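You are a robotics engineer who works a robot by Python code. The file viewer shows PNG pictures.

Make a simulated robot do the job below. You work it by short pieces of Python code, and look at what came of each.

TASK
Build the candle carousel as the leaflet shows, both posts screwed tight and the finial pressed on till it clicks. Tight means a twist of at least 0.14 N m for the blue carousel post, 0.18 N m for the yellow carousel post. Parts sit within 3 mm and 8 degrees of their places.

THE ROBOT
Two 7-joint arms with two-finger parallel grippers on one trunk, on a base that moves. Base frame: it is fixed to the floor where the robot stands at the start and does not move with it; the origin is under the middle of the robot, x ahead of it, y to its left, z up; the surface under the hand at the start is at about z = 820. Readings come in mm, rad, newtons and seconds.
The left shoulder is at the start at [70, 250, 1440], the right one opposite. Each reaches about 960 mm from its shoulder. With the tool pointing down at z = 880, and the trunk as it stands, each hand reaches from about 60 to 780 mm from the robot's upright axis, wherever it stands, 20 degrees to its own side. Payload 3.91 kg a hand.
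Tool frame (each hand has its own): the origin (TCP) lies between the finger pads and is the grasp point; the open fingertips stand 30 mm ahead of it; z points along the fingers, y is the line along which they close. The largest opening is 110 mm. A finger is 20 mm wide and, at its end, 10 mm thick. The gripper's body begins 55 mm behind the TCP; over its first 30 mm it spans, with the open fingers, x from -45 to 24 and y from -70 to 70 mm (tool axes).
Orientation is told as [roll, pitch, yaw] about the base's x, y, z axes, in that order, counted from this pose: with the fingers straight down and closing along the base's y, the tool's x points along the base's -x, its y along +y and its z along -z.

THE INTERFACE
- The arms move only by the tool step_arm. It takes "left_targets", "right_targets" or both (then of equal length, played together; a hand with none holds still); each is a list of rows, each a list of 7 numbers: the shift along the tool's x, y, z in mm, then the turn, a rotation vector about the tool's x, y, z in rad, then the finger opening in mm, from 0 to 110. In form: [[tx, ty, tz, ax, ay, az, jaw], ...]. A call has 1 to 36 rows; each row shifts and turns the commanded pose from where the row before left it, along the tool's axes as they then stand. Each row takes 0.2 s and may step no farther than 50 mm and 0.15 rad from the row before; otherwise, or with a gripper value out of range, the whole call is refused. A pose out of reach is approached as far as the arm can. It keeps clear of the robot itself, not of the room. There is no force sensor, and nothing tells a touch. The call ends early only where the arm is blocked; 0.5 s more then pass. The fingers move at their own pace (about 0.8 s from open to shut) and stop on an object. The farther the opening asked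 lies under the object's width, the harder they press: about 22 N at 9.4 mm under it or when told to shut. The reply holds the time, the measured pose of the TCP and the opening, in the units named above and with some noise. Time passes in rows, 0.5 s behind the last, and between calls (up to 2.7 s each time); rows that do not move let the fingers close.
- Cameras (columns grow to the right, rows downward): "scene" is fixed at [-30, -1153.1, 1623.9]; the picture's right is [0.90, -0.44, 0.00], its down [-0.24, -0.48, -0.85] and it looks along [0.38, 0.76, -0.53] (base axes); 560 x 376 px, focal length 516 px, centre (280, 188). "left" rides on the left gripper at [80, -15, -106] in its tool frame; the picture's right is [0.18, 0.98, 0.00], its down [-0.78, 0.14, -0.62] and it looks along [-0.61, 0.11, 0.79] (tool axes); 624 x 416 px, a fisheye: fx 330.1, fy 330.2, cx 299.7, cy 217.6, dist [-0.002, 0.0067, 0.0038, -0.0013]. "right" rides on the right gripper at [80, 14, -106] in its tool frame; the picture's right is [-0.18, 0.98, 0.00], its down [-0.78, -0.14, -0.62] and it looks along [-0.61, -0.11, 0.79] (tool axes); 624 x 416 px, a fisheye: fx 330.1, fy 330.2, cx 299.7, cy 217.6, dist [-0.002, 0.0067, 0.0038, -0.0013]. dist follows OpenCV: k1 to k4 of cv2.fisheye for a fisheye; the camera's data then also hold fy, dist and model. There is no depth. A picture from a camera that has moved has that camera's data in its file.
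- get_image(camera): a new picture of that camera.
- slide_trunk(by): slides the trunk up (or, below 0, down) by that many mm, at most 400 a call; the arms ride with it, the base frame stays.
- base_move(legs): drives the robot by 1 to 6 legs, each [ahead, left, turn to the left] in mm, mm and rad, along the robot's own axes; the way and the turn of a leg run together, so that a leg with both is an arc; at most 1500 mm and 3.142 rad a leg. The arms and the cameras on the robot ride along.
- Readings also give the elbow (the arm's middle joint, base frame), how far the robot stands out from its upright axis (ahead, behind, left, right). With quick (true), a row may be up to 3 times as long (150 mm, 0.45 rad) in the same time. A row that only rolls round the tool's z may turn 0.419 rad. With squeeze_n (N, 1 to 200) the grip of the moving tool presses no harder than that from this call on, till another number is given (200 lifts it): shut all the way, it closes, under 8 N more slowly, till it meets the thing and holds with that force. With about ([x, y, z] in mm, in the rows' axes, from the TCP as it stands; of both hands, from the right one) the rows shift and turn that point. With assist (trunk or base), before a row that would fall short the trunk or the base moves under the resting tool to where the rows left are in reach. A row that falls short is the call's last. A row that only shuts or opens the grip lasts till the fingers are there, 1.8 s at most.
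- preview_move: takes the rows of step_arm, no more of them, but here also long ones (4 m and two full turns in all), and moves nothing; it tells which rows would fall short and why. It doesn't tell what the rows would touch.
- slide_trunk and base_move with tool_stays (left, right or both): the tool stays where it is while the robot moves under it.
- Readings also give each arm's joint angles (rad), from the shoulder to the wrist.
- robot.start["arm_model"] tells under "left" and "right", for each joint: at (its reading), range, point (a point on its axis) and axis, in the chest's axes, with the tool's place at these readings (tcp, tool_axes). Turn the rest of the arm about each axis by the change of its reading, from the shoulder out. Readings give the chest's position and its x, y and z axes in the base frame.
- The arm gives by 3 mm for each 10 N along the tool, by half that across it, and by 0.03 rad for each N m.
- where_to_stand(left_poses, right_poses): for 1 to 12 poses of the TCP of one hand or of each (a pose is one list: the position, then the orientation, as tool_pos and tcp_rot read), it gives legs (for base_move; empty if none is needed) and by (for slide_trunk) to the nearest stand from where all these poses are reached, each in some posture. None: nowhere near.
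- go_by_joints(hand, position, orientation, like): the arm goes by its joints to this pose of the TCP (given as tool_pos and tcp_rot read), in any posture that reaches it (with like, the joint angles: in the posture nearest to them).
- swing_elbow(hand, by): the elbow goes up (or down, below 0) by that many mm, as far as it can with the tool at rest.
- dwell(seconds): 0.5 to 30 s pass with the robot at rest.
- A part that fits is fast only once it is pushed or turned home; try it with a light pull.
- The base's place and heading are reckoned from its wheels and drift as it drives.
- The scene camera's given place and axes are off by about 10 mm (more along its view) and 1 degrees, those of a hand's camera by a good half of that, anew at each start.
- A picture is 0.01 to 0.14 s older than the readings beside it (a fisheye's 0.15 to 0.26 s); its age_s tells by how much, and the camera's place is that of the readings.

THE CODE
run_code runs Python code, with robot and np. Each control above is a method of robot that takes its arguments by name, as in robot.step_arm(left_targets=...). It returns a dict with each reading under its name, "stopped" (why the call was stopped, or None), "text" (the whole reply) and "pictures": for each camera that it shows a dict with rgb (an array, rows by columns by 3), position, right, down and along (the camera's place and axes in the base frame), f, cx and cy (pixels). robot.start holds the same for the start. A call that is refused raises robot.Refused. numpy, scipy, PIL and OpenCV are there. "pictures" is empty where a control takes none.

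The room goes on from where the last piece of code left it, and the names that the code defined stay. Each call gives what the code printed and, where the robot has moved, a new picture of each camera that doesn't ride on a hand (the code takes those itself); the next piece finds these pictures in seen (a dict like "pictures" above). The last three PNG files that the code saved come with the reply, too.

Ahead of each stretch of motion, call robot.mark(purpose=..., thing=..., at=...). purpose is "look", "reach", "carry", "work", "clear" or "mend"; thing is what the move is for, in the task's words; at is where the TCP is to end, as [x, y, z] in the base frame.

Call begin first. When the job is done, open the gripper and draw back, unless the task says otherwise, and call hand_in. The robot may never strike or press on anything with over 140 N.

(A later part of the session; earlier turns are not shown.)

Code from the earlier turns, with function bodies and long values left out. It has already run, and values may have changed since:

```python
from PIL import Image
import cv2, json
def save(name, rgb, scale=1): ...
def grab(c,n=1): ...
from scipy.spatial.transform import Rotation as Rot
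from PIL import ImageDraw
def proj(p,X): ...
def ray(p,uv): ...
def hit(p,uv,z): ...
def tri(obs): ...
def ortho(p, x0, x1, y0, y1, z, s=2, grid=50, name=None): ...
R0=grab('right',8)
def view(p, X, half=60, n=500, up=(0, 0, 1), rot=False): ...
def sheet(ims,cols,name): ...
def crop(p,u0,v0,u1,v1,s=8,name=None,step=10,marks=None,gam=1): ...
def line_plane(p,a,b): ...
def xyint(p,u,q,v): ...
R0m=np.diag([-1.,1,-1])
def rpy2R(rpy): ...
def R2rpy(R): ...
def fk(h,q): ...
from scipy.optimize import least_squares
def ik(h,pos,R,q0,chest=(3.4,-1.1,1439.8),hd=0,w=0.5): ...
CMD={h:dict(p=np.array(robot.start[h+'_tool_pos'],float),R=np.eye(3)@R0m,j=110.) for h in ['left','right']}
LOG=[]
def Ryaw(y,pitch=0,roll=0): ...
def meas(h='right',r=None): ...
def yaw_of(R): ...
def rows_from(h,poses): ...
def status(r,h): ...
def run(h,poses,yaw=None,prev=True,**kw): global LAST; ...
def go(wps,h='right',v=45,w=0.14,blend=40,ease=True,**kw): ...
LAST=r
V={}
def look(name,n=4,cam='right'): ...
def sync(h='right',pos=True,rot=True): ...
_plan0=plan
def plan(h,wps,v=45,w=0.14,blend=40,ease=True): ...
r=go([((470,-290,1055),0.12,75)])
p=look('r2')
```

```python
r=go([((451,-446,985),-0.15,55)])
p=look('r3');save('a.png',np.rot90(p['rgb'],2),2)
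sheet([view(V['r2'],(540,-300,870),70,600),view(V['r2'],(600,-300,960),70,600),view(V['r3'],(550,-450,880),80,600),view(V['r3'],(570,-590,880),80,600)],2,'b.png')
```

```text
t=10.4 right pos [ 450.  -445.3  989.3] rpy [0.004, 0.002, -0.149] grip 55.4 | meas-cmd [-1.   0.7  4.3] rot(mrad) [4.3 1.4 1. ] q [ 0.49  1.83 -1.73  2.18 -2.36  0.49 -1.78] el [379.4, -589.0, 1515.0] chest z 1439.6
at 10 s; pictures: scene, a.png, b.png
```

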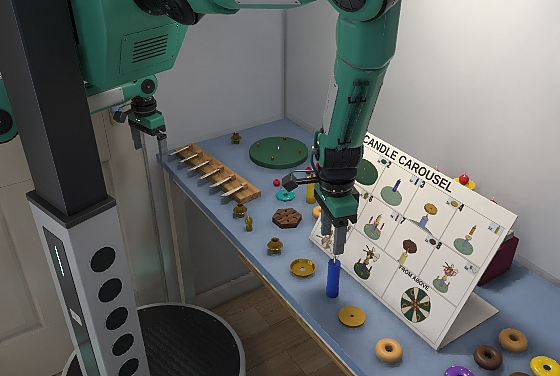

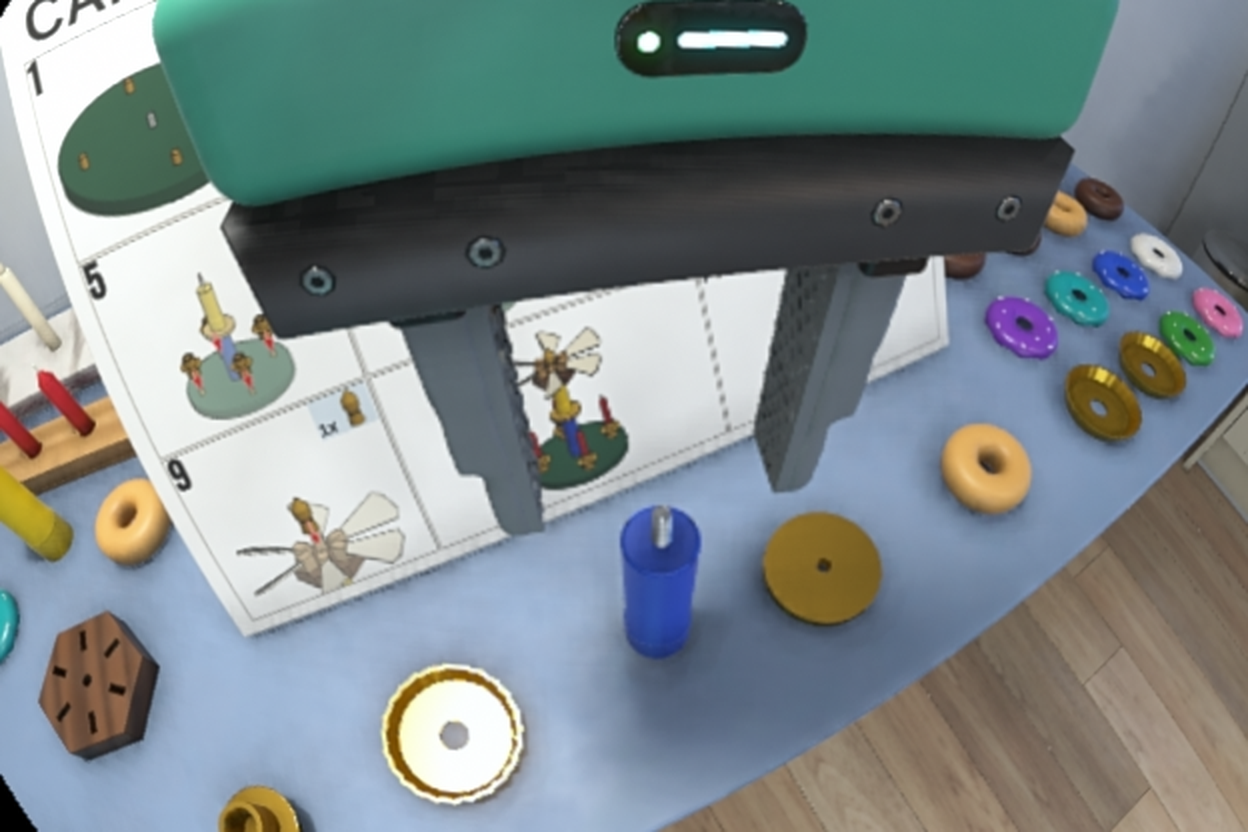

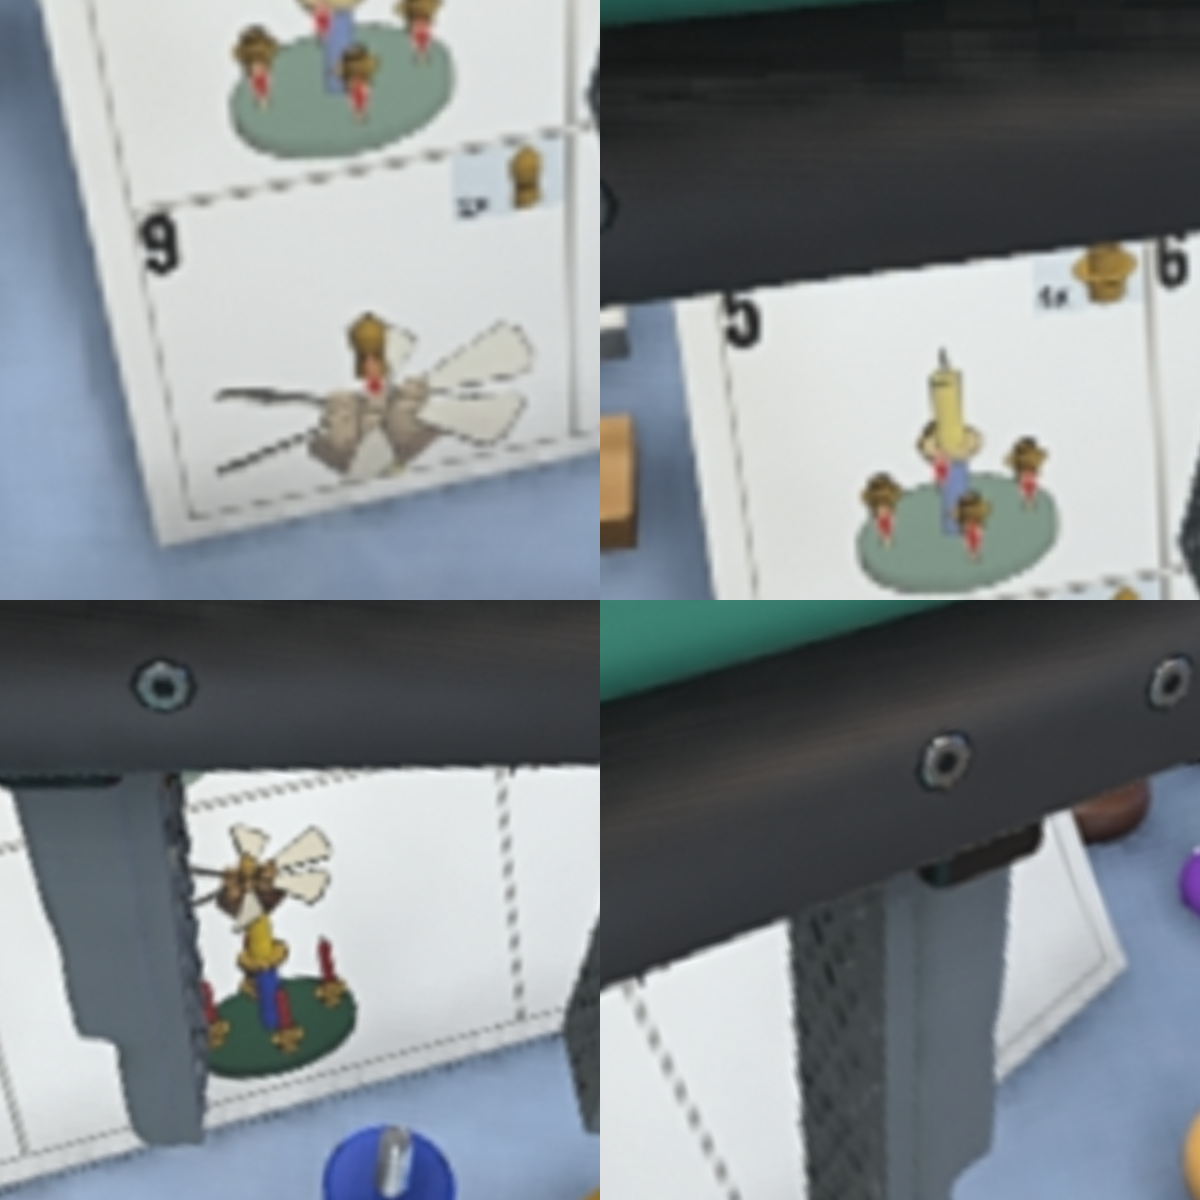

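```python
# nominal camera mount in the tool frame
ms=[]
for k in ['r0','r1','r2','r3']:
    p=V[k];Rc=np.c_[p['right'],p['down'],p['along']]
    ms.append((p['tR'].T@(p['position']-p['tp']),p['tR'].T@Rc));print(ms[-1][0],Rot.from_matrix(ms[-1][1]).as_rotvec().round(4).tolist())
MT0=np.mean([m[0] for m in ms],0);MR0=Rot.from_matrix([m[1] for m in ms]).mean().as_matrix()
MT,MR=MT0.copy(),MR0.copy()
def toolcam(p,mt=None,mr=None):
    mt=MT if mt is None else mt;mr=MR if mr is None else mr
    q=dict(p);q.update(position=mt,right=mr[:,0],down=mr[:,1],along=mr[:,2]);return q
ims=[]
for k in ['r0','r2','r3']:
    p=V[k];q=toolcam(p);j=p['jaw']/2
    for s in (-1,1):
        X=np.array([[10,s*j,30],[-10,s*j,30],[10,s*(j+10),30],[10,s*j,0],[-10,s*j,0]]);uv=proj(q,X);c=uv[0].astype(int)
        ims.append(crop(p,c[0]-30,c[1]-20,c[0]+30,c[1]+45,8,marks=uv,gam=.7))
sheet(ims[0::2]+ims[1::2],3,'a.png')
```

```text
[  80.51   15.29 -105.25] [-0.4839, -0.5796, 1.6786]
[  80.02   14.45 -106.02] [-0.4802, -0.5804, 1.6762]
[  79.44   15.12 -104.57] [-0.4841, -0.5782, 1.6802]
[  80.84   15.51 -104.38] [-0.4825, -0.579, 1.6781]
at 10 s; pictures: a.png
```

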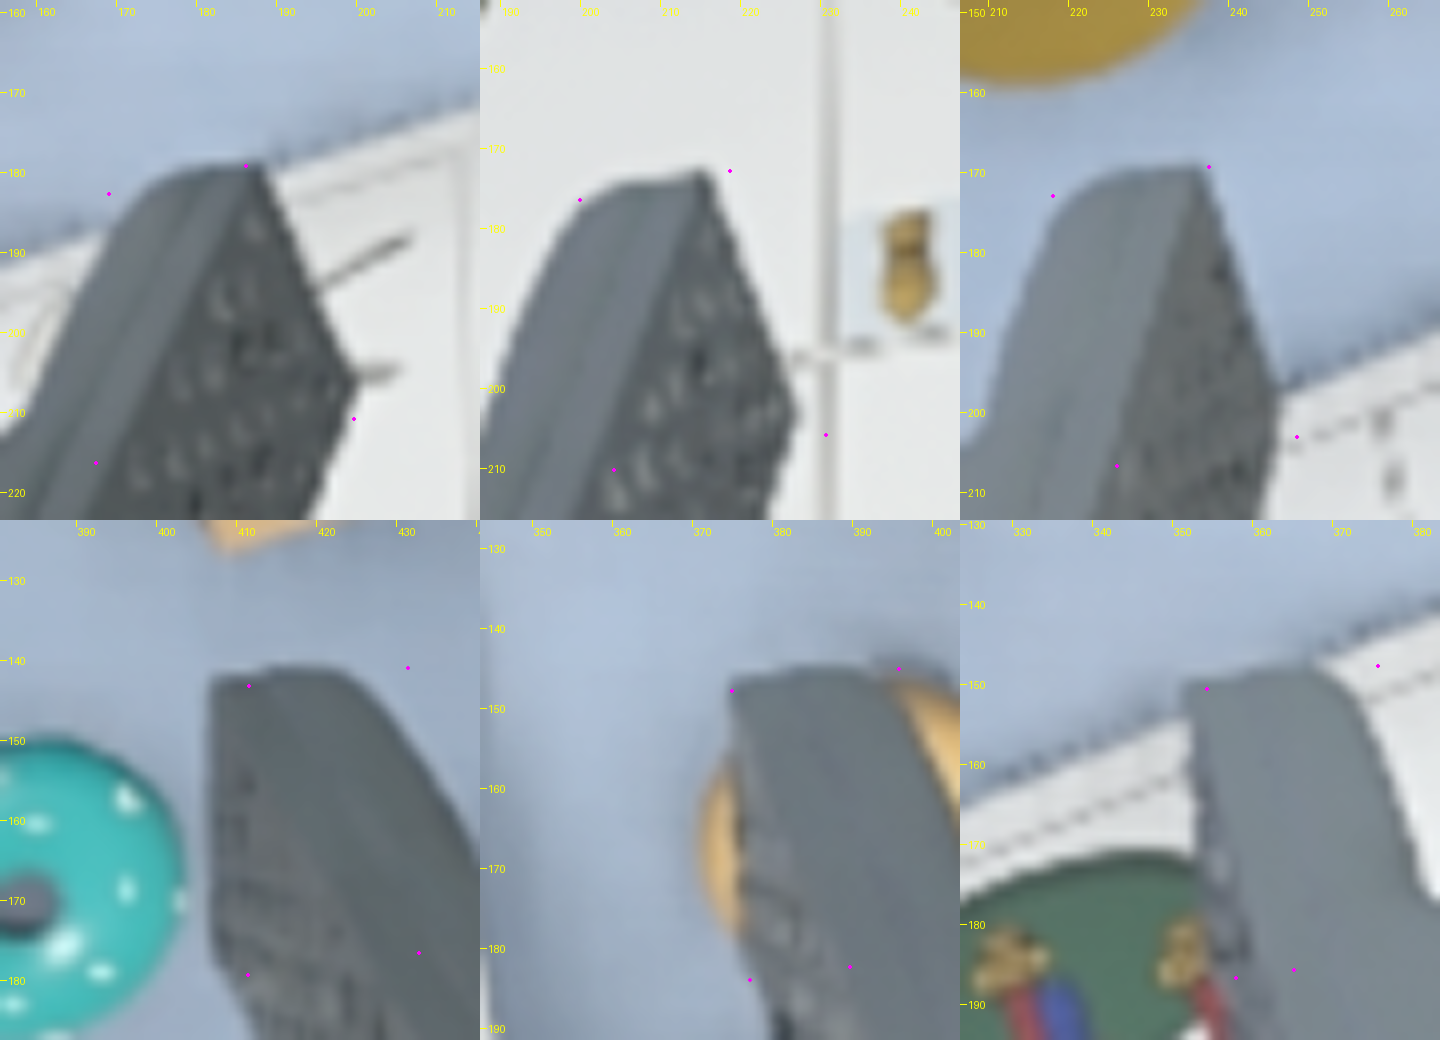

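```python
old=V['r3']
for i in range(3):
    r=robot.get_image(camera='right');q=r['pictures']['right'];print(q['position'],np.round(q['along'],4).tolist(),q['age_s'],list(r.keys()))
print('old',old['position'],np.round(old['along'],4).tolist(),old['age_s'])
for i in range(3):
    r=robot.dwell(seconds=0.5);LAST=r;status(r,'right')
    q=robot.get_image(camera='right')['pictures']['right'];print('   ',q['position'],np.round(q['along'],4).tolist(),q['age_s'])
p=look('r3b')
g=lambda p:cv2.cvtColor(p['rgb'],cv2.COLOR_RGB2GRAY).astype(np.float32)
for sl in [np.s_[20:130,150:450],np.s_[140:215,330:420]]:
    print(cv2.phaseCorrelate(g(old)[sl].copy(),g(p)[sl].copy()))
```

```text
[ 372.5 -418.4 1093.9] [0.582, -0.1959, -0.7892] 0.189 ['stopped', 'text', 'taken', 'pictures']
[ 372.5 -418.4 1093.9] [0.582, -0.1959, -0.7892] 0.189 ['stopped', 'text', 'taken', 'pictures']
[ 372.5 -418.4 1093.9] [0.582, -0.1959, -0.7892] 0.189 ['stopped', 'text', 'taken', 'pictures']
old [ 372.5 -418.4 1093.9] [0.582, -0.1959, -0.7892] 0.189
t=10.9 right pos [ 450.1 -445.5  989.3] rpy [0.002, 0.002, -0.149] grip 55.4 | meas-cmd [-0.9  0.5  4.3] rot(mrad) [2.3 1.7 1. ] q [ 0.49  1.83 -1.73  2.18 -2.36  0.49 -1.78] el [379.4, -589.0, 1515.0] chest z 1439.6
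    [ 372.7 -418.5 1093.8] [0.5821, -0.196, -0.7891] 0.199
t=11.4 right pos [ 450.1 -445.5  989.3] rpy [0.002, 0.002, -0.149] grip 55.4 | meas-cmd [-0.9  0.5  4.3] rot(mrad) [2.3 1.7 1. ] q [ 0.49  1.83 -1.73  2.18 -2.36  0.49 -1.78] el [379.4, -589.0, 1515.0] chest z 1439.6
    [ 372.7 -418.5 1093.8] [0.5821, -0.196, -0.7891] 0.176
t=11.9 right pos [ 450.1 -445.4  989.3] rpy [0.002, 0.002, -0.149] grip 55.4 | meas-cmd [-0.9  0.6  4.3] rot(mrad) [2.3 1.7 1. ] q [ 0.49  1.83 -1.73  2.18 -2.36  0.49 -1.78] el [379.4, -589.0, 1515.0] chest z 1439.6
    [ 372.7 -418.5 1093.8] [0.5821, -0.196, -0.7891] 0.186
((-1.5279078086378775, -0.28784498369459754), 1.133875924428304)
((-0.6923445146163587, -0.09674487621456507), 0.9627113240559896)
at 12 s; pictures: scene
```

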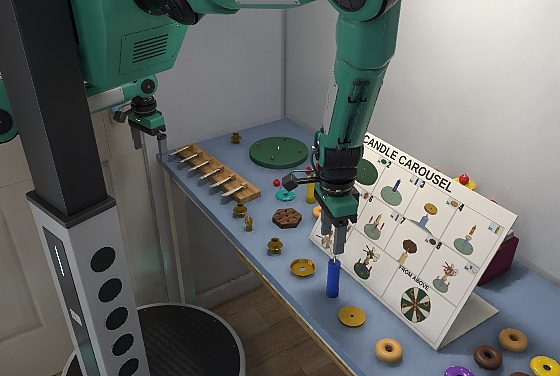

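```python
from scipy import ndimage as ndi
def patch(p,X,r,s=6,f=True):
    n=int(2*r*s);g=(np.arange(n)+.5-n/2)/s
    Y,Xx=np.meshgrid(X[1]-g,X[0]-g);W=np.stack([Xx,Y,np.full_like(Xx,X[2])],-1)
    uv=proj(p,W).astype(np.float32)
    return cv2.remap(p['rgb'],uv[...,0],uv[...,1],cv2.INTER_CUBIC),W,uv
def blob(p,X,r=7,mode='dark',s=6):
    im,W,uv=patch(p,X,r,s)
    if uv[...,0].min()<1 or uv[...,0].max()>622 or uv[...,1].min()<1 or uv[...,1].max()>414: return None,im
    f=im.astype(float)
    g={'dark':-f[...,0]-f[...,1]*.5,'blue':f[...,2]-f[...,0],'gold':f[...,0]-.3*f[...,1]-.5*f[...,2],'bright':f[...,0]+f[...,2]}[mode]
    g=ndi.gaussian_filter(g,1.5);n=g.shape[0]
    yy,xx=np.mgrid[:n,:n];d=np.hypot(yy-n/2,xx-n/2)/s
    k=np.unravel_index(np.argmax(np.where(d<r*.6,g,-1e9)),g.shape)
    bg=np.median(g[d>r*.7]);th=(g[k]+bg)/2
    lab,_=ndi.label(g>th);m=lab==lab[k]
    c=W[m].mean(0)
    o=im.copy();o[m&~ndi.binary_erosion(m)]=(255,0,255)
    return proj(p,c),o
def pad(im,n=110,t=''):
    I=Image.fromarray(cv2.resize(im,(n,n)));ImageDraw.Draw(I).text((1,1),t,fill=(255,255,0));return np.array(I)
def incam(p,X):
    uv=proj(p,X);return 3<uv[0]<620 and 3<uv[1]<412
LM={'hub':((481,-164.5,838),'dark',6),'disc':((450.5,-527,824),'dark',8),'dish':((431,-352,822),'blue',14),
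'b1':((650,26,839),'dark',5),'b2':((578,11,839),'dark',5),'b3':((541,5.5,839),'dark',5),
'p1':((584,118,847),'gold',10),'p2':((578,220,847),'gold',10),'p3':((680,225,847),'gold',10),'p4':((686,122,847),'gold',10)}
for i in range(6):
    a=np.radians(12+60*i);LM['s%d'%i]=((481+21*np.cos(a),-164.5+21*np.sin(a),838),'dark',9)
OBS={};ims=[]
for vk in ['r0','r1','r2','r3b']:
    for k,(X,mode,r_) in LM.items():
        uv,o=blob(V[vk],np.array(X,float),r_,mode) if incam(V[vk],np.array(X)) else (None,np.zeros((9,9,3),np.uint8))
        if uv is not None: OBS[(vk,k)]=uv
        ims.append(pad(o,90,vk+' '+k))
sheet(ims,16,'a.png')
```

```text
at 12 s; pictures: a.png
```

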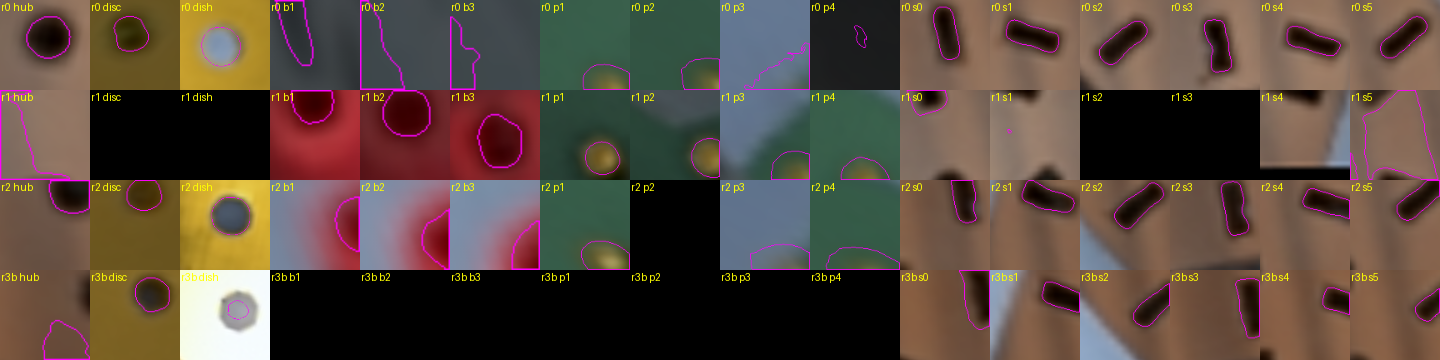

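```python
def un(x,y): return np.array([623.25-x/2,415.25-y/2])
seed={'r1':dict(hub=(974,788),b1=(681,463),b2=(681,582),b3=(676,655),p1=(494,538),p2=(342,505),p3=(401,380),p4=(539,400),lBL=(1109,771)),
'r2':dict(hub=(412,642),disc=(1056,640),dish=(778,732),b1=(204,407),b2=(191,494),b3=(180,549),p1=(81,487),p3=(45,394),p4=(121,383),lBL=(590,626),lBR=(1157,480)),
'r3b':dict(hub=(90,681),disc=(827,566),dish=(457,735),lBL=(248,636),lBR=(951,346))}
OBS={}
for vk,d in seed.items():
    for k,xy in d.items(): OBS[(vk,k)]=un(*xy)
for k,uv in dict(hub=(291.7,152.6),disc=(52.6,181.9),dish=(137,140),p1=(508,191),p2=(562,180.5),p3=(547.7,231),lBL=(219.8,170.7),lBR=(34.3,239)).items(): OBS[('r0',k)]=np.array(uv)
XL={}
for k in set(k for _,k in OBS):
    o=[(V[v],uv) for (v,kk),uv in OBS.items() if kk==k]
    X,res=tri(o);XL[k]=X;print(k,X,[v for (v,kk) in OBS if kk==k],[r_.tolist() for r_ in res])
```

```text
disc [ 456.02 -533.67  817.24] ['r2', 'r3b', 'r0'] [[-0.2, -1.0], [-0.2, 0.4], [0.5, 0.5]]
hub [ 488.82 -165.29  828.67] ['r1', 'r2', 'r3b', 'r0'] [[0.4, -2.9], [0.2, -0.1], [-1.1, 1.2], [1.1, 1.7]]
p1 [579.26 116.53 840.42] ['r1', 'r2', 'r0'] [[0.7, -1.2], [-0.6, 0.0], [0.3, 1.0]]
b2 [581.8   10.89 831.68] ['r1', 'r2'] [[0.5, -1.0], [-0.2, 0.9]]
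lBL [ 501.24 -261.04  818.24] ['r1', 'r2', 'r3b', 'r0'] [[1.4, -2.7], [0.1, 0.2], [-0.5, 1.1], [-0.1, 1.9]]
b3 [540.15   5.14 832.66] ['r1', 'r2'] [[0.6, -1.2], [-0.3, 1.1]]
b1 [655.01  25.71 834.17] ['r1', 'r2'] [[0.5, -1.3], [-0.2, 1.1]]
p4 [675.81 120.2  843.46] ['r1', 'r2'] [[0.2, -0.5], [-0.1, 0.4]]
p3 [669.49 217.79 843.94] ['r1', 'r2', 'r0'] [[0.5, -0.9], [-0.4, 0.1], [0.2, 0.8]]
dish [ 434.12 -355.08  815.34] ['r2', 'r3b', 'r0'] [[0.2, -1.0], [-0.3, 0.3], [0.2, 0.6]]
lBR [ 555.36 -679.53  813.03] ['r2', 'r3b', 'r0'] [[0.3, -0.6], [-0.4, 0.2], [0.1, 0.4]]
p2 [576.63 219.72 835.94] ['r1', 'r0'] [[0.6, -0.2], [-0.5, 0.3]]
at 12 s; pictures: none, as the robot has not moved
```

```python
RAW={}
def raw(k):
    if k not in RAW:
        p=V[k];RAW[k]=(p['position'].copy(),Rot.from_matrix(np.c_[p['right'],p['down'],p['along']]).as_matrix())
    return RAW[k]
def nominal():
    global MT0,MR0
    ks=[k for k in V if k not in('r3',)]
    MT0=np.mean([V[k]['tR'].T@(raw(k)[0]-V[k]['tp']) for k in ks],0)
    MR0=Rot.from_matrix([V[k]['tR'].T@raw(k)[1] for k in ks]).mean().as_matrix()
def toolpose(k,src='cam'):
    if src=='tool': return V[k]['tp'],V[k]['tR']
    c,Rc=raw(k);R=Rc@MR0.T;return c-R@MT0,R
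def setcam(p,tp,tR,mt,mr):
    q=dict(p);Rc=tR@mr;q.update(position=tp+tR@mt,right=Rc[:,0],down=Rc[:,1],along=Rc[:,2]);return q
FO=[('r0',-1,1,(187.8,178.6)),('r0',-1,-1,(200.3,206.3)),('r0',1,1,(406.3,142)),('r0',1,-1,(406.8,177.5))]
SIG={'r0':(4,.004),'r2':(1.2,.003)}
DV={}
def BA(src='cam',sp=.3,sr=.001,show=True,commit=True):
    global MT,MR,FP
    nominal()
    vs=sorted(set(v for v,_ in OBS));ls=sorted(k for k in set(k for _,k in OBS) if sum(1 for _,kk in OBS if kk==k)>1)
    li={k:i for i,k in enumerate(ls)};TP={v:toolpose(v,src) for v in vs}
    byv={v:[(li[k],uv,k) for (vv,k),uv in OBS.items() if vv==v and k in li] for v in vs}
    def unpack(x):
        return MT0+x[:3],Rot.from_rotvec(x[3:6]).as_matrix()@MR0,x[6:9],x[9:9+6*len(vs)].reshape(-1,6),x[9+6*len(vs):].reshape(-1,3)
    def f(x,det=False):
        mt,mr,fp,dv,X=unpack(x);res=[x[:3]/5,x[3:6]/.012,fp/np.array([1.5,.5,1.5])];D={}
        for i,v in enumerate(vs):
            a,b=SIG.get(v,(sp,sr));res+= [dv[i,:3]/np.array([a,a,min(a,1.2)]),dv[i,3:]/np.array([min(b,.002),min(b,.002),b])]
            if not byv[v]: continue
            q=setcam(V[v],TP[v][0]+dv[i,:3],Rot.from_rotvec(dv[i,3:]).as_matrix()@TP[v][1],mt,mr)
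            e=proj(q,X[[o[0] for o in byv[v]]])-np.array([o[1] for o in byv[v]]);D[v]=e
            e=e/.4;res.append((np.sign(e)*np.sqrt(8*(np.sqrt(1+e*e/4)-1))).ravel())
        e=np.array([proj(toolcam(V[v],mt,mr),[sx*(10+fp[0]),sy*(V[v]['jaw']/2+fp[2]),30+fp[1]])-uv for v,sy,sx,uv in FO]);D['f']=e;res.append(e.ravel()/.7)
        return D if det else np.concatenate(res)
    x0=np.r_[np.zeros(9+6*len(vs)),np.concatenate([XL[k] for k in ls])]
    s=least_squares(f,x0,x_scale='jac');mt,mr,fp,dv,X=unpack(s.x)
    C=np.linalg.inv(s.jac.T@s.jac);sd=np.sqrt(np.diag(C))
    print(src,'cost',round(s.cost,1),'mt',mt,'+-',sd[:3],'drot',s.x[3:6]*1000,'+-',sd[3:6]*1000,'fp',fp)
    if show:
        D=f(s.x,True)
        for i,v in enumerate(vs):
            if v in D: print(v,'dv',dv[i,:3],dv[i,3:]*1000,'rms',np.sqrt((D[v]**2).mean()).round(2),[(o[2],e.round(1).tolist()) for o,e in zip(byv[v],D[v]) if np.abs(e).max()>1])
        print('finger',D['f'].round(1).tolist())
    if commit:
        MT,MR,FP=mt,mr,fp
        for k in ls: XL[k]=X[li[k]]
        for i,v in enumerate(vs): DV[v]=dv[i]
        for v in V: fix(v,src)
def fix(v,src='cam'):
    tp,tR=toolpose(v,src);d=DV.get(v,np.zeros(6));tp=tp+d[:3];tR=Rot.from_rotvec(d[3:]).as_matrix()@tR
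    V[v].update({k:x for k,x in setcam(V[v],tp,tR,MT,MR).items() if k in('position','right','down','along')});V[v]['P']=tp;V[v]['Rt']=tR
for k in V: raw(k)
BA()
for i in range(6):
    a=np.radians(12+60*i);XL['s%d'%i]=XL['hub']+[21.5*np.cos(a),21.5*np.sin(a),0]
MODE={k:v[1:] for k,v in LM.items()}
def refine(views,keys,name='a.png',skip=()):
    ims=[]
    for vk in views:
        for k in keys:
            if (vk,k) in skip or not incam(V[vk],XL[k]): continue
            mode,r_=MODE[k];uv,o=blob(V[vk],XL[k],r_,mode)
            if uv is not None: OBS[(vk,k)]=uv;ims.append(pad(o,90,vk+' '+k))
    sheet(ims,15,name)
refine(['r0','r1','r2','r3b'],list(MODE),skip=[('r0',k) for k in['b1','b2','b3','p4']]+[('r2','p2')])
BA()
print({k:XL[k] for k in sorted(XL)})
p=V['r3b'];q=toolcam(p);j=p['jaw']/2;ims=[]
for s in (-1,1):
    X=np.array([[10,s*j,30],[-10,s*j,30]]);uv=proj(q,X);c=uv[0].astype(int)
    ims.append(crop(p,c[0]-30,c[1]-20,c[0]+30,c[1]+45,8,marks=uv,gam=.7))
ims.append(crop(p,262,85,322,150,8,gam=.7));ims.append(crop(p,262,115,322,180,8,gam=.7))
sheet(ims,2,'b.png')
```

```text
cam cost 14.2 mt [  82.73   17.6  -106.17] +- [1.9  0.87 2.82] drot [  4.59 -17.86   9.12] +- [3.97 6.14 2.32] fp [-0.45  0.01 -0.74]
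r0 dv [1.34 2.56 0.36] [ 0.25 -0.24  0.49] rms 0.21 []
r1 dv [-0.12  0.01 -0.07] [ 0.4   0.3  -0.58] rms 0.16 []
r2 dv [-0.81  0.27  0.73] [-0.08  0.49  0.5 ] rms 0.15 []
r3b dv [ 0.16 -0.04  0.  ] [-0.2  -0.3  -0.16] rms 0.09 []
finger [[-0.2, -0.0], [0.3, 1.7], [-0.1, 0.0], [-0.1, -1.6]]
cam cost 16.8 mt [  82.18   17.86 -105.95] +- [1.86 0.81 2.81] drot [  5.95 -15.7   10.34] +- [3.64 5.77 2.11] fp [-0.49  0.01 -0.88]
r0 dv [ 1.89  2.89 -0.01] [ 0.39 -0.04  1.26] rms 0.24 [('lBL', [-1.0, 0.3])]
r1 dv [-0.14  0.01 -0.04] [ 0.46  0.26 -0.56] rms 0.16 []
r2 dv [-0.16  0.39 -0.06] [-0.55  0.55  1.07] rms 0.1 []
r3b dv [ 0.14 -0.06  0.04] [-0.15 -0.3  -0.34] rms 0.11 []
finger [[-0.2, 0.0], [0.3, 1.7], [-0.2, -0.0], [-0.1, -1.6]]
{'b1': array([662.2 ,  26.92, 834.5 ]), 'b2': array([586.55,  11.78, 833.56]), 'b3': array([545.34,   6.22, 832.98]), 'disc': array([ 457.45, -532.69,  821.2 ]), 'dish': array([ 437.31, -354.39,  816.72]), 'hub': array([ 492.81, -164.12,  829.68]), 'lBL': array([ 504.61, -260.75,  819.56]), 'lBR': array([ 555.38, -680.13,  818.98]), 'p1': array([584.21, 116.51, 845.59]), 'p2': array([579.05, 215.27, 845.96]), 'p3': array([677.21, 219.03, 847.02]), 'p4': array([682.73, 121.18, 845.98]), 's0': array([ 515.57, -159.71,  829.9 ]), 's1': array([ 500.36, -142.36,  829.94]), 's2': array([ 477.51, -146.97,  829.96]), 's3': array([ 470.06, -168.74,  829.89]), 's4': array([ 485.46, -185.92,  829.53]), 's5': array([ 507.9, -181.7,  829.8])}
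at 12 s; pictures: a.png, b.png
```

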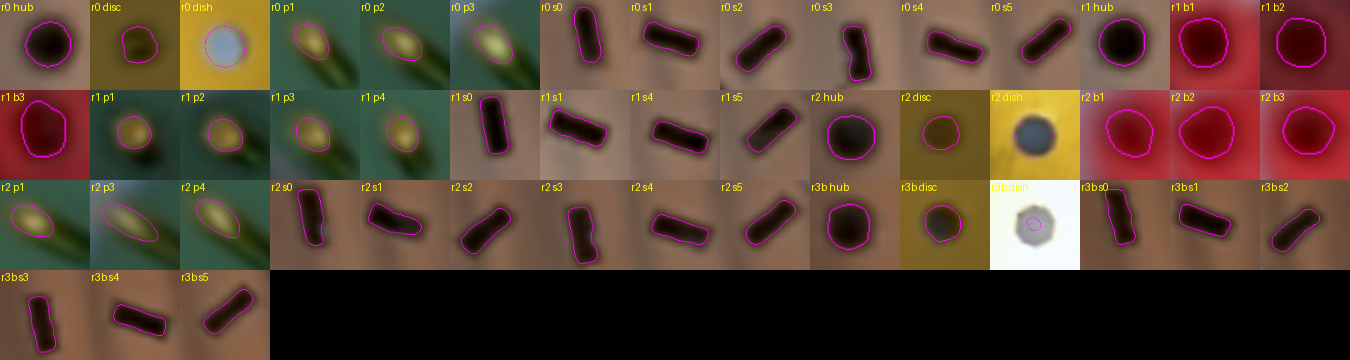

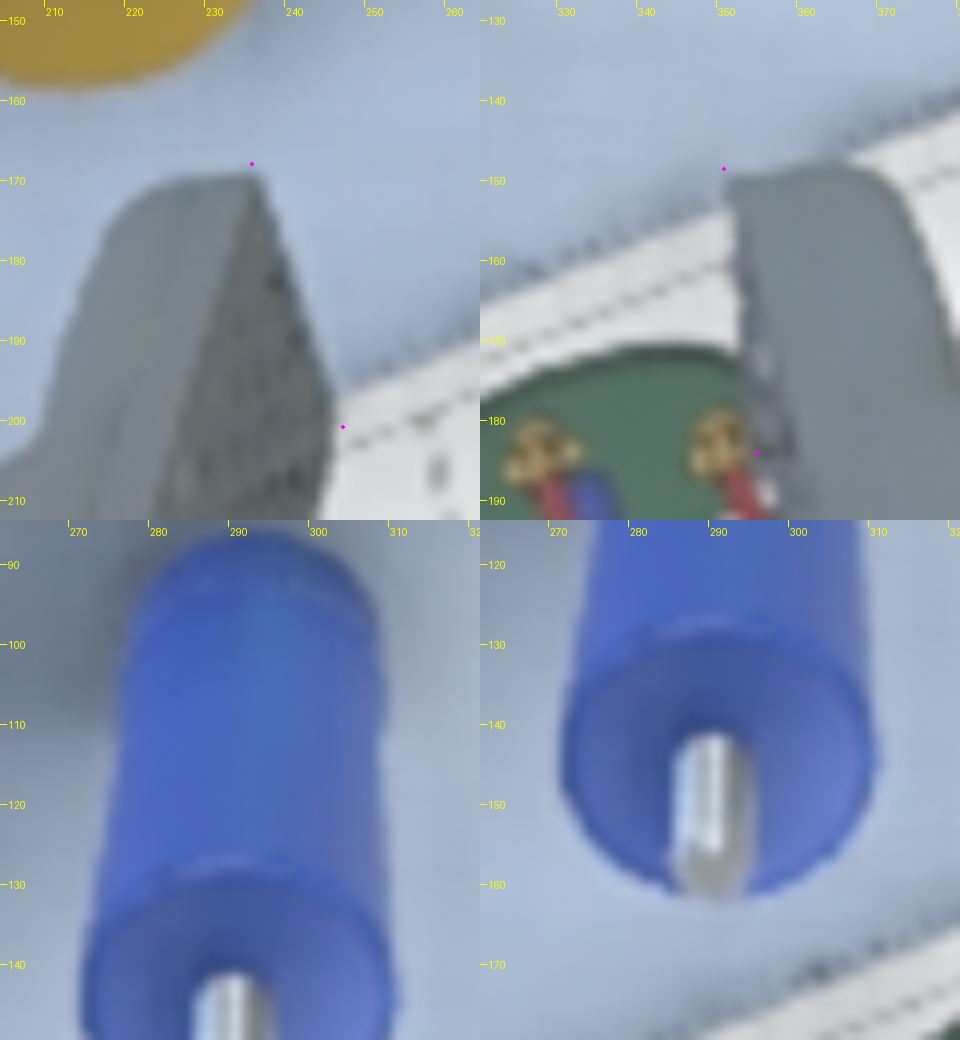

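```python
FO=[('r0',-1,1,(187.8,178.6)),('r0',-1,-1,(200.3,206.3)),('r0',1,1,(406.3,142)),('r3b',-1,1,(236.8,169.1)),('r3b',-1,-1,(246.3,198.5)),('r3b',1,1,(351.3,149.6))]
for v in ['r0','r2']:
    for k in ['p1','p2','p3','p4']: OBS.pop((v,k),None) if (v,k) in [('r2','p3')] else None
BA()
def circ(p,c,r,part='all',n=40,span=80):
    az=np.arctan2(*(p['position']-c)[[1,0]])
    a={'all':np.linspace(0,2*np.pi,n,endpoint=False),'near':az+np.radians(np.linspace(-span,span,n//2)),'far':az+np.pi+np.radians(np.linspace(-span,span,n//2))}[part]
    f=lambda a:np.array(c)+r*np.c_[np.cos(a),np.sin(a),0*a]
    return f(a),f(a+1e-3)
def sides(p,c,r,z0,z1,n=12):
    d=(p['position']-c)[:2];az=np.arctan2(d[1],d[0]);b=np.arccos(min(1,r/np.linalg.norm(d)));A=[];B=[]
    for s in(-1,1):
        for z in np.linspace(z0,z1,n):
            X=np.array([c[0]+r*np.cos(az+s*b),c[1]+r*np.sin(az+s*b),z]);A.append(X);B.append(X+[0,0,-s*.01])
    return np.array(A),np.array(B)
def seg(a,b,n=8,m=.12):
    a=np.array(a,float);b=np.array(b,float);t=np.linspace(m,1-m,n)[:,None];A=a+(b-a)*t;return A,A+(b-a)*1e-3
def cat(*L): return np.concatenate([l[0] for l in L]),np.concatenate([l[1] for l in L])
def efit(model,x0,views,free=None,rng=(4,2.5,1.5),prior=None,name=None,s=6,chan=None,quiet=False,thr=4):
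    x=np.array(x0,float);free=list(range(len(x))) if free is None else free;xi=x.copy()
    for R_ in rng:
        E=[]
        for p in views:
            A,B=model(p,x);a=proj(p,A);t=proj(p,B)-a;t/=np.linalg.norm(t,axis=1,keepdims=True);nn=np.c_[-t[:,1],t[:,0]]
            ds=np.arange(-R_-1,R_+1.01,.25);im=p['rgbf'] if chan is None else (p['rgbf']@np.array(chan,np.float32))[...,None]
            G=0
            for o in(-.7,0,.7):
                uv=(a[:,None]+o*t[:,None]+ds[None,:,None]*nn[:,None]).astype(np.float32)
                G=G+np.stack([ndi.map_coordinates(im[...,c],[uv[...,1],uv[...,0]],order=1,mode='nearest') for c in range(im.shape[2])],-1)/3
            g=np.linalg.norm(ndi.gaussian_filter1d(G,2.2,axis=1,order=1,mode='nearest'),axis=-1)*4
            gi=g[:,4:-4];k=gi.argmax(1)+4;i=np.arange(len(k))
            den=g[i,k-1]-2*g[i,k]+g[i,k+1];off=np.clip(np.where(den<-1e-6,.5*(g[i,k-1]-g[i,k+1])/np.minimum(den,-1e-6),0),-1,1)
            ok=(k>4)&(k<len(ds)-5)&(g[i,k]>thr)&(a[:,0]>2)&(a[:,0]<621)&(a[:,1]>2)&(a[:,1]<413)
            if 'mask' in p: ok&=~p['mask'][np.clip(a[:,1].astype(int),0,415),np.clip(a[:,0].astype(int),0,623)]
            E.append((a+(ds[k]+off*.25)[:,None]*nn,nn,ok))
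        def f(y):
            xx=x.copy();xx[free]=y
            r_=[((proj(p,model(p,xx)[0])-e)*nn).sum(1)[ok] for p,(e,nn,ok) in zip(views,E)]
            r_.append(((xx-xi)/(np.array(prior,float) if prior is not None else 30))[free]*.5)
            return np.concatenate(r_)
        so=least_squares(f,x[free],loss='cauchy',f_scale=.5);x[free]=so.x
    if not quiet: print('fit',x,'med res',np.median(np.abs(so.fun)).round(2),'n',[f'{e[2].sum()}/{len(e[2])}' for e in E])
    ims=[]
    for p in views:
        a=proj(p,model(p,x)[0]);c=(a.min(0)+a.max(0))/2;h=int(max(np.ptp(a,axis=0).max()/2+8,20))
        u0=int(np.clip(c[0]-h,0,624-2*h));v0=int(np.clip(c[1]-h,0,max(0,416-2*h)))
        im=crop(p,u0,v0,u0+2*h,v0+2*h,max(2,int(np.ceil(400/(2*h)))),marks=a,step=1000,gam=.8);ims.append(cv2.resize(np.rot90(im,2).copy(),(400,400),interpolation=cv2.INTER_AREA))
    if name: sheet(ims,min(4,len(ims)),name)
    efit.ims=ims
    return x
def cyl(p,x):
    c=np.array([x[0],x[1],x[2]]);t=np.array([x[0],x[1],x[3]])
    return cat(circ(p,c,x[4],'near',span=70),circ(p,t,x[4],'far',span=70),circ(p,t,x[4],'near',span=70),sides(p,c,x[4],x[2]+3,x[3]-3))
print(tri([(V['r3b'],(291,144.5)),(V['r2'],un(1008,612)),(V['r0'],(58.3,206))]))
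print('stud',tri([(V['r3b'],(290.3,158.5)),(V['r2'],un(1027,599)),(V['r0'],(51.3,214.3))]))
BLUE=efit(cyl,[455.5,-449,817,902,13],[V['r3b'],V['r2'],V['r0']],name='a.png')
```

```text
cam cost 11.7 mt [  83.87   18.05 -109.85] +- [1.18 0.72 1.58] drot [  4.16 -15.2   10.89] +- [3.65 5.82 2.1 ] fp [-0.85  0.05  0.69]
r0 dv [2.19 2.48 0.04] [ 0.34 -0.17  1.39] rms 0.24 [('lBL', [-1.0, 0.3])]
r1 dv [-0.04 -0.01  0.  ] [ 0.33 -0.01 -0.36] rms 0.15 []
r2 dv [-0.    0.62 -0.11] [-0.74  0.61  1.51] rms 0.11 []
r3b dv [ 0.03 -0.04  0.  ] [-0.22 -0.08 -0.05] rms 0.1 []
finger [[-0.0, 0.3], [-0.3, 0.1], [0.1, -0.1], [-0.1, -0.1], [0.5, -0.1], [-0.1, -0.1]]
(array([ 456.66, -451.34,  906.23]), [array([ 0.2, -0.1]), array([-0.5, -0.3]), array([0.3, 0.2])])
stud (array([ 456.44, -451.61,  923.53]), [array([-0.3, -1.6]), array([-0.1,  0.4]), array([0.2, 0.5])])
fit [ 456.32 -451.08  816.51  906.84   13.05] med res 0.25 n ['73/84', '82/84', '80/84']
at 12 s; pictures: a.png
```

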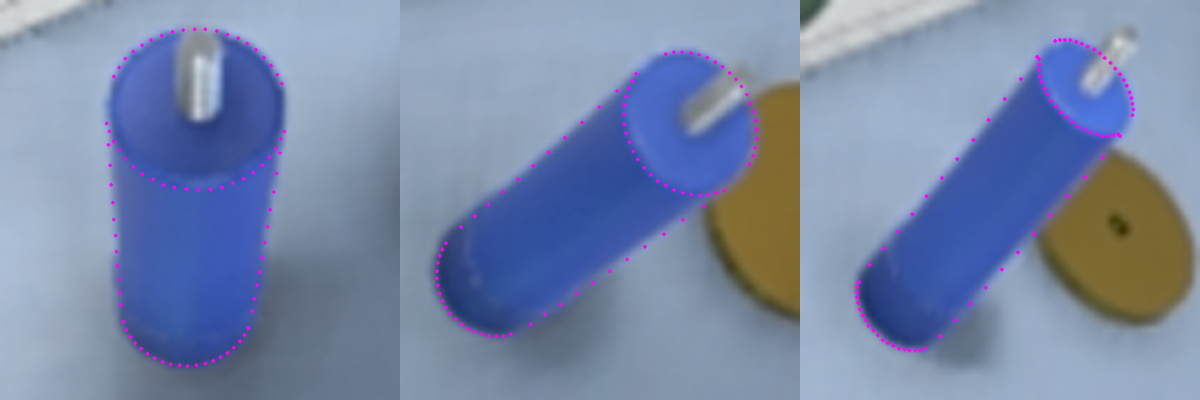

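```python
def look(name,n=4):
    p=grab('right',n);p['tp'],p['tR']=meas('right');p['jaw']=LAST['right_grip_width'];V[name]=p;raw(name);fix(name);p['cmd']=(CMD['right']['p'].copy(),CMD['right']['R'].copy())
    global CUR;CUR=name
    print(f"  {name}: cam-derived TCP {p['P']} rpy(mrad) {R2rpy(p['Rt'])*1000}")
    return p
def syncv(k=None):
    p=V[k or CUR];c=CMD['right'];c['p']=p['P'].copy();c['R']=p['Rt'].copy();y=yaw_of(c['R']);c['yaw']=y+2*np.pi*np.round((c['yaw']-y)/(2*np.pi))
def mv(wps,rest=2,grip=None,**kw):
    pk={k:kw.pop(k) for k in['v','w','blend','ease'] if k in kw}
    poses,y=plan('right',wps,**pk) if wps else ([],None)
    last=poses[-1] if poses else (CMD['right']['p'],CMD['right']['R'],CMD['right']['j'])
    if grip is not None: poses=poses+([last] if poses else [])+[(last[0],last[1],grip)];last=poses[-1]
    return run('right',poses+[last]*rest,y,**kw)
def show(p,name='a.png',s=2): save(name,np.rot90(p['rgb'],2),s)
CUR='r3b';syncv()
r=mv([((456.3,-451.1,950),None,48),((456.3,-451.1,890),None,42)],v=35)
p=look('r4');show(p)
print(efit(cyl,BLUE,[p],free=[0,1],name='b.png'))
```

```text
t=13.9 right pos [ 456.8 -454.   886.8] rpy [-0.001, -0.004, -0.149] grip 41.7 | meas-cmd [ 0.5 -2.9 -3.2] rot(mrad) [-1.6 -3.8 -0.1] q [ 0.47  1.58 -1.81  1.93 -2.56  0.41 -1.56] el [422.4, -577.3, 1425.3] chest z 1439.6
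  r4: cam-derived TCP [ 456.28 -453.65  887.9 ] rpy(mrad) [  -2.16   -3.76 -150.03]
fit [ 455.83 -452.1   816.51  906.84   13.05] med res 0.43 n ['70/84']
[ 455.83 -452.1   816.51  906.84   13.05]
at 14 s; pictures: scene, a.png, b.png
```

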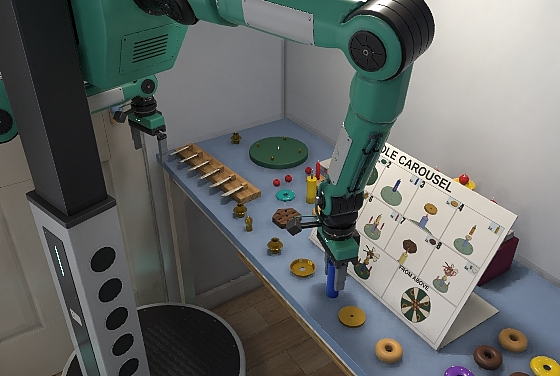

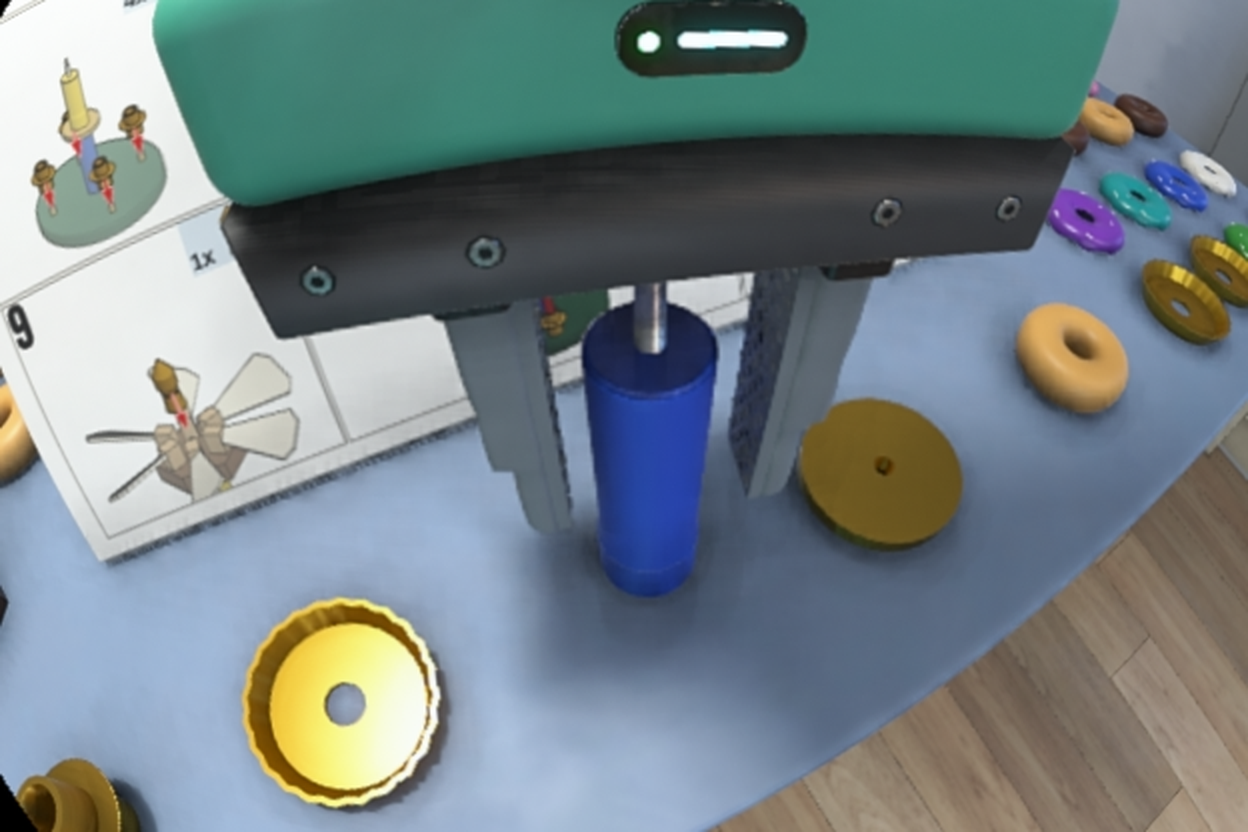

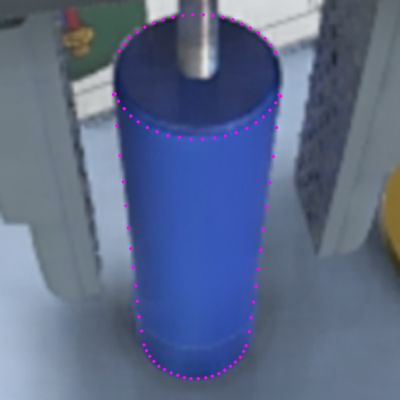

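```python
p=V['r4']
refine(['r4'],['disc','dish'],name='c.png')
OBS[('r4','dish')]=un(345,704);OBS[('r4','lBL')]=un(106,562)
BA()
BLUE=efit(cyl,BLUE,[V['r4'],V['r3b'],V['r2'],V['r0']],name='a.png')
b4=efit(cyl,BLUE,[V['r4']],free=[0,1,3,4],name='b.png')
print(V['r4']['P'],V['r4']['Rt'].T@(np.r_[b4[:2],890]-V['r4']['P']))
BA('tool',commit=False)
```

```text
cam cost 19.7 mt [  83.34   18.02 -109.33] +- [0.99 0.5  1.51] drot [  3.98 -14.29  11.15] +- [2.4  3.87 1.76] fp [-0.91  0.04  0.52]
r0 dv [ 1.87  2.51 -0.07] [ 0.46 -0.15  1.29] rms 0.19 []
r1 dv [-0.01  0.08 -0.06] [ 0.75 -0.1  -0.32] rms 0.26 [('lBL', [1.2, 0.3])]
r2 dv [-0.2  0.2 -0.3] [-0.85  0.65  1.3 ] rms 0.11 []
r3b dv [-0.2  -0.44 -0.22] [-1.28  0.47 -0.3 ] rms 0.17 []
r4 dv [0.21 0.33 0.31] [ 0.76 -0.28  0.22] rms 0.28 []
finger [[-0.1, 0.3], [-0.4, 0.1], [0.2, -0.2], [-0.0, -0.1], [0.6, -0.2], [-0.2, -0.1]]
fit [ 456.62 -451.9   814.7   905.43   13.07] med res 0.27 n ['59/84', '73/84', '82/84', '80/84']
fit [ 456.49 -451.9   814.7   906.79   12.9 ] med res 0.19 n ['70/84']
[ 456.6  -453.39  887.99] [ 0.33  1.45 -2.02]
tool cost 19.7 mt [  82.99   17.38 -109.47] +- [0.98 0.5  1.51] drot [  2.54 -11.26   6.37] +- [2.39 3.84 1.74] fp [-0.85  0.04  0.45]
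r0 dv [ 1.69  3.64 -0.  ] [ 0.07 -0.37  0.07] rms 0.19 []
r1 dv [ 0.01  0.07 -0.02] [ 0.51 -0.17  0.31] rms 0.25 [('lBL', [1.1, 0.5])]
r2 dv [ 0.77  1.21 -0.47] [-0.12  0.03  0.13] rms 0.1 []
r3b dv [-0.24 -0.36 -0.36] [-1.09  0.66 -0.29] rms 0.19 []
r4 dv [0.17 0.19 0.4 ] [ 0.68 -0.26  0.05] rms 0.3 []
finger [[-0.2, -0.1], [-0.6, 0.1], [0.3, 0.2], [0.1, -0.3], [0.6, -0.1], [-0.2, 0.1]]
at 14 s; pictures: c.png, a.png, b.png
```

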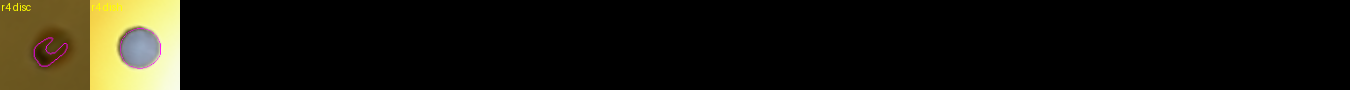

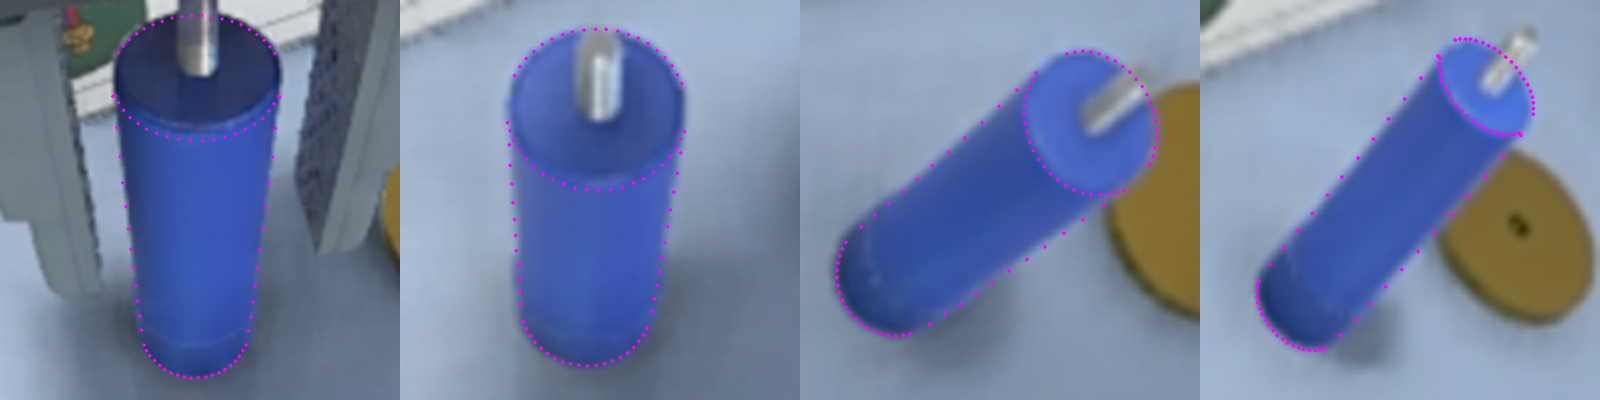

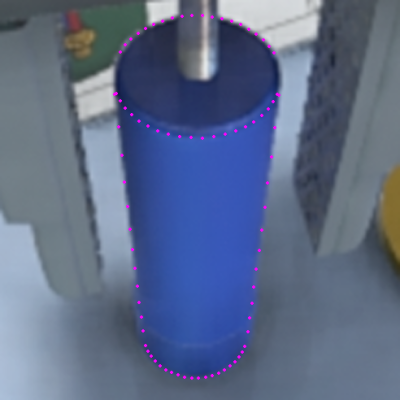

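```python
OBS.pop(('r4','disc'));BA(show=False)
syncv('r4')
r=mv([((456.5,-451.9,888),None,32)],grip=0,rest=2)
p=look('r5')
b5=efit(cyl,b4,[p],free=[0,1,3],name='b.png')
print(p['Rt'].T@(np.r_[b5[:2],b5[2]]-p['P']))
show(p)
```

```text
cam cost 19.1 mt [  83.45   18.   -109.28] +- [0.99 0.65 1.52] drot [  3.87 -15.05  11.17] +- [3.2  3.95 2.03] fp [-0.91  0.04  0.52]
t=15.2 right pos [ 456.1 -450.8  889.3] rpy [0.0, -0.002, -0.149] grip 26.1 | meas-cmd [-0.4  1.1  1.3] rot(mrad) [-0.3 -2.   0.9] q [ 0.47  1.58 -1.81  1.93 -2.56  0.41 -1.56] el [422.4, -577.3, 1425.3] chest z 1439.6
  r5: cam-derived TCP [ 454.94 -450.66  888.13] rpy(mrad) [   2.22   -1.49 -148.7 ]
fit [ 455.04 -451.08  814.7   909.01   12.9 ] med res 0.3 n ['62/84']
[-0.05 -0.57 73.43]
at 15 s; pictures: scene, b.png, a.png
```

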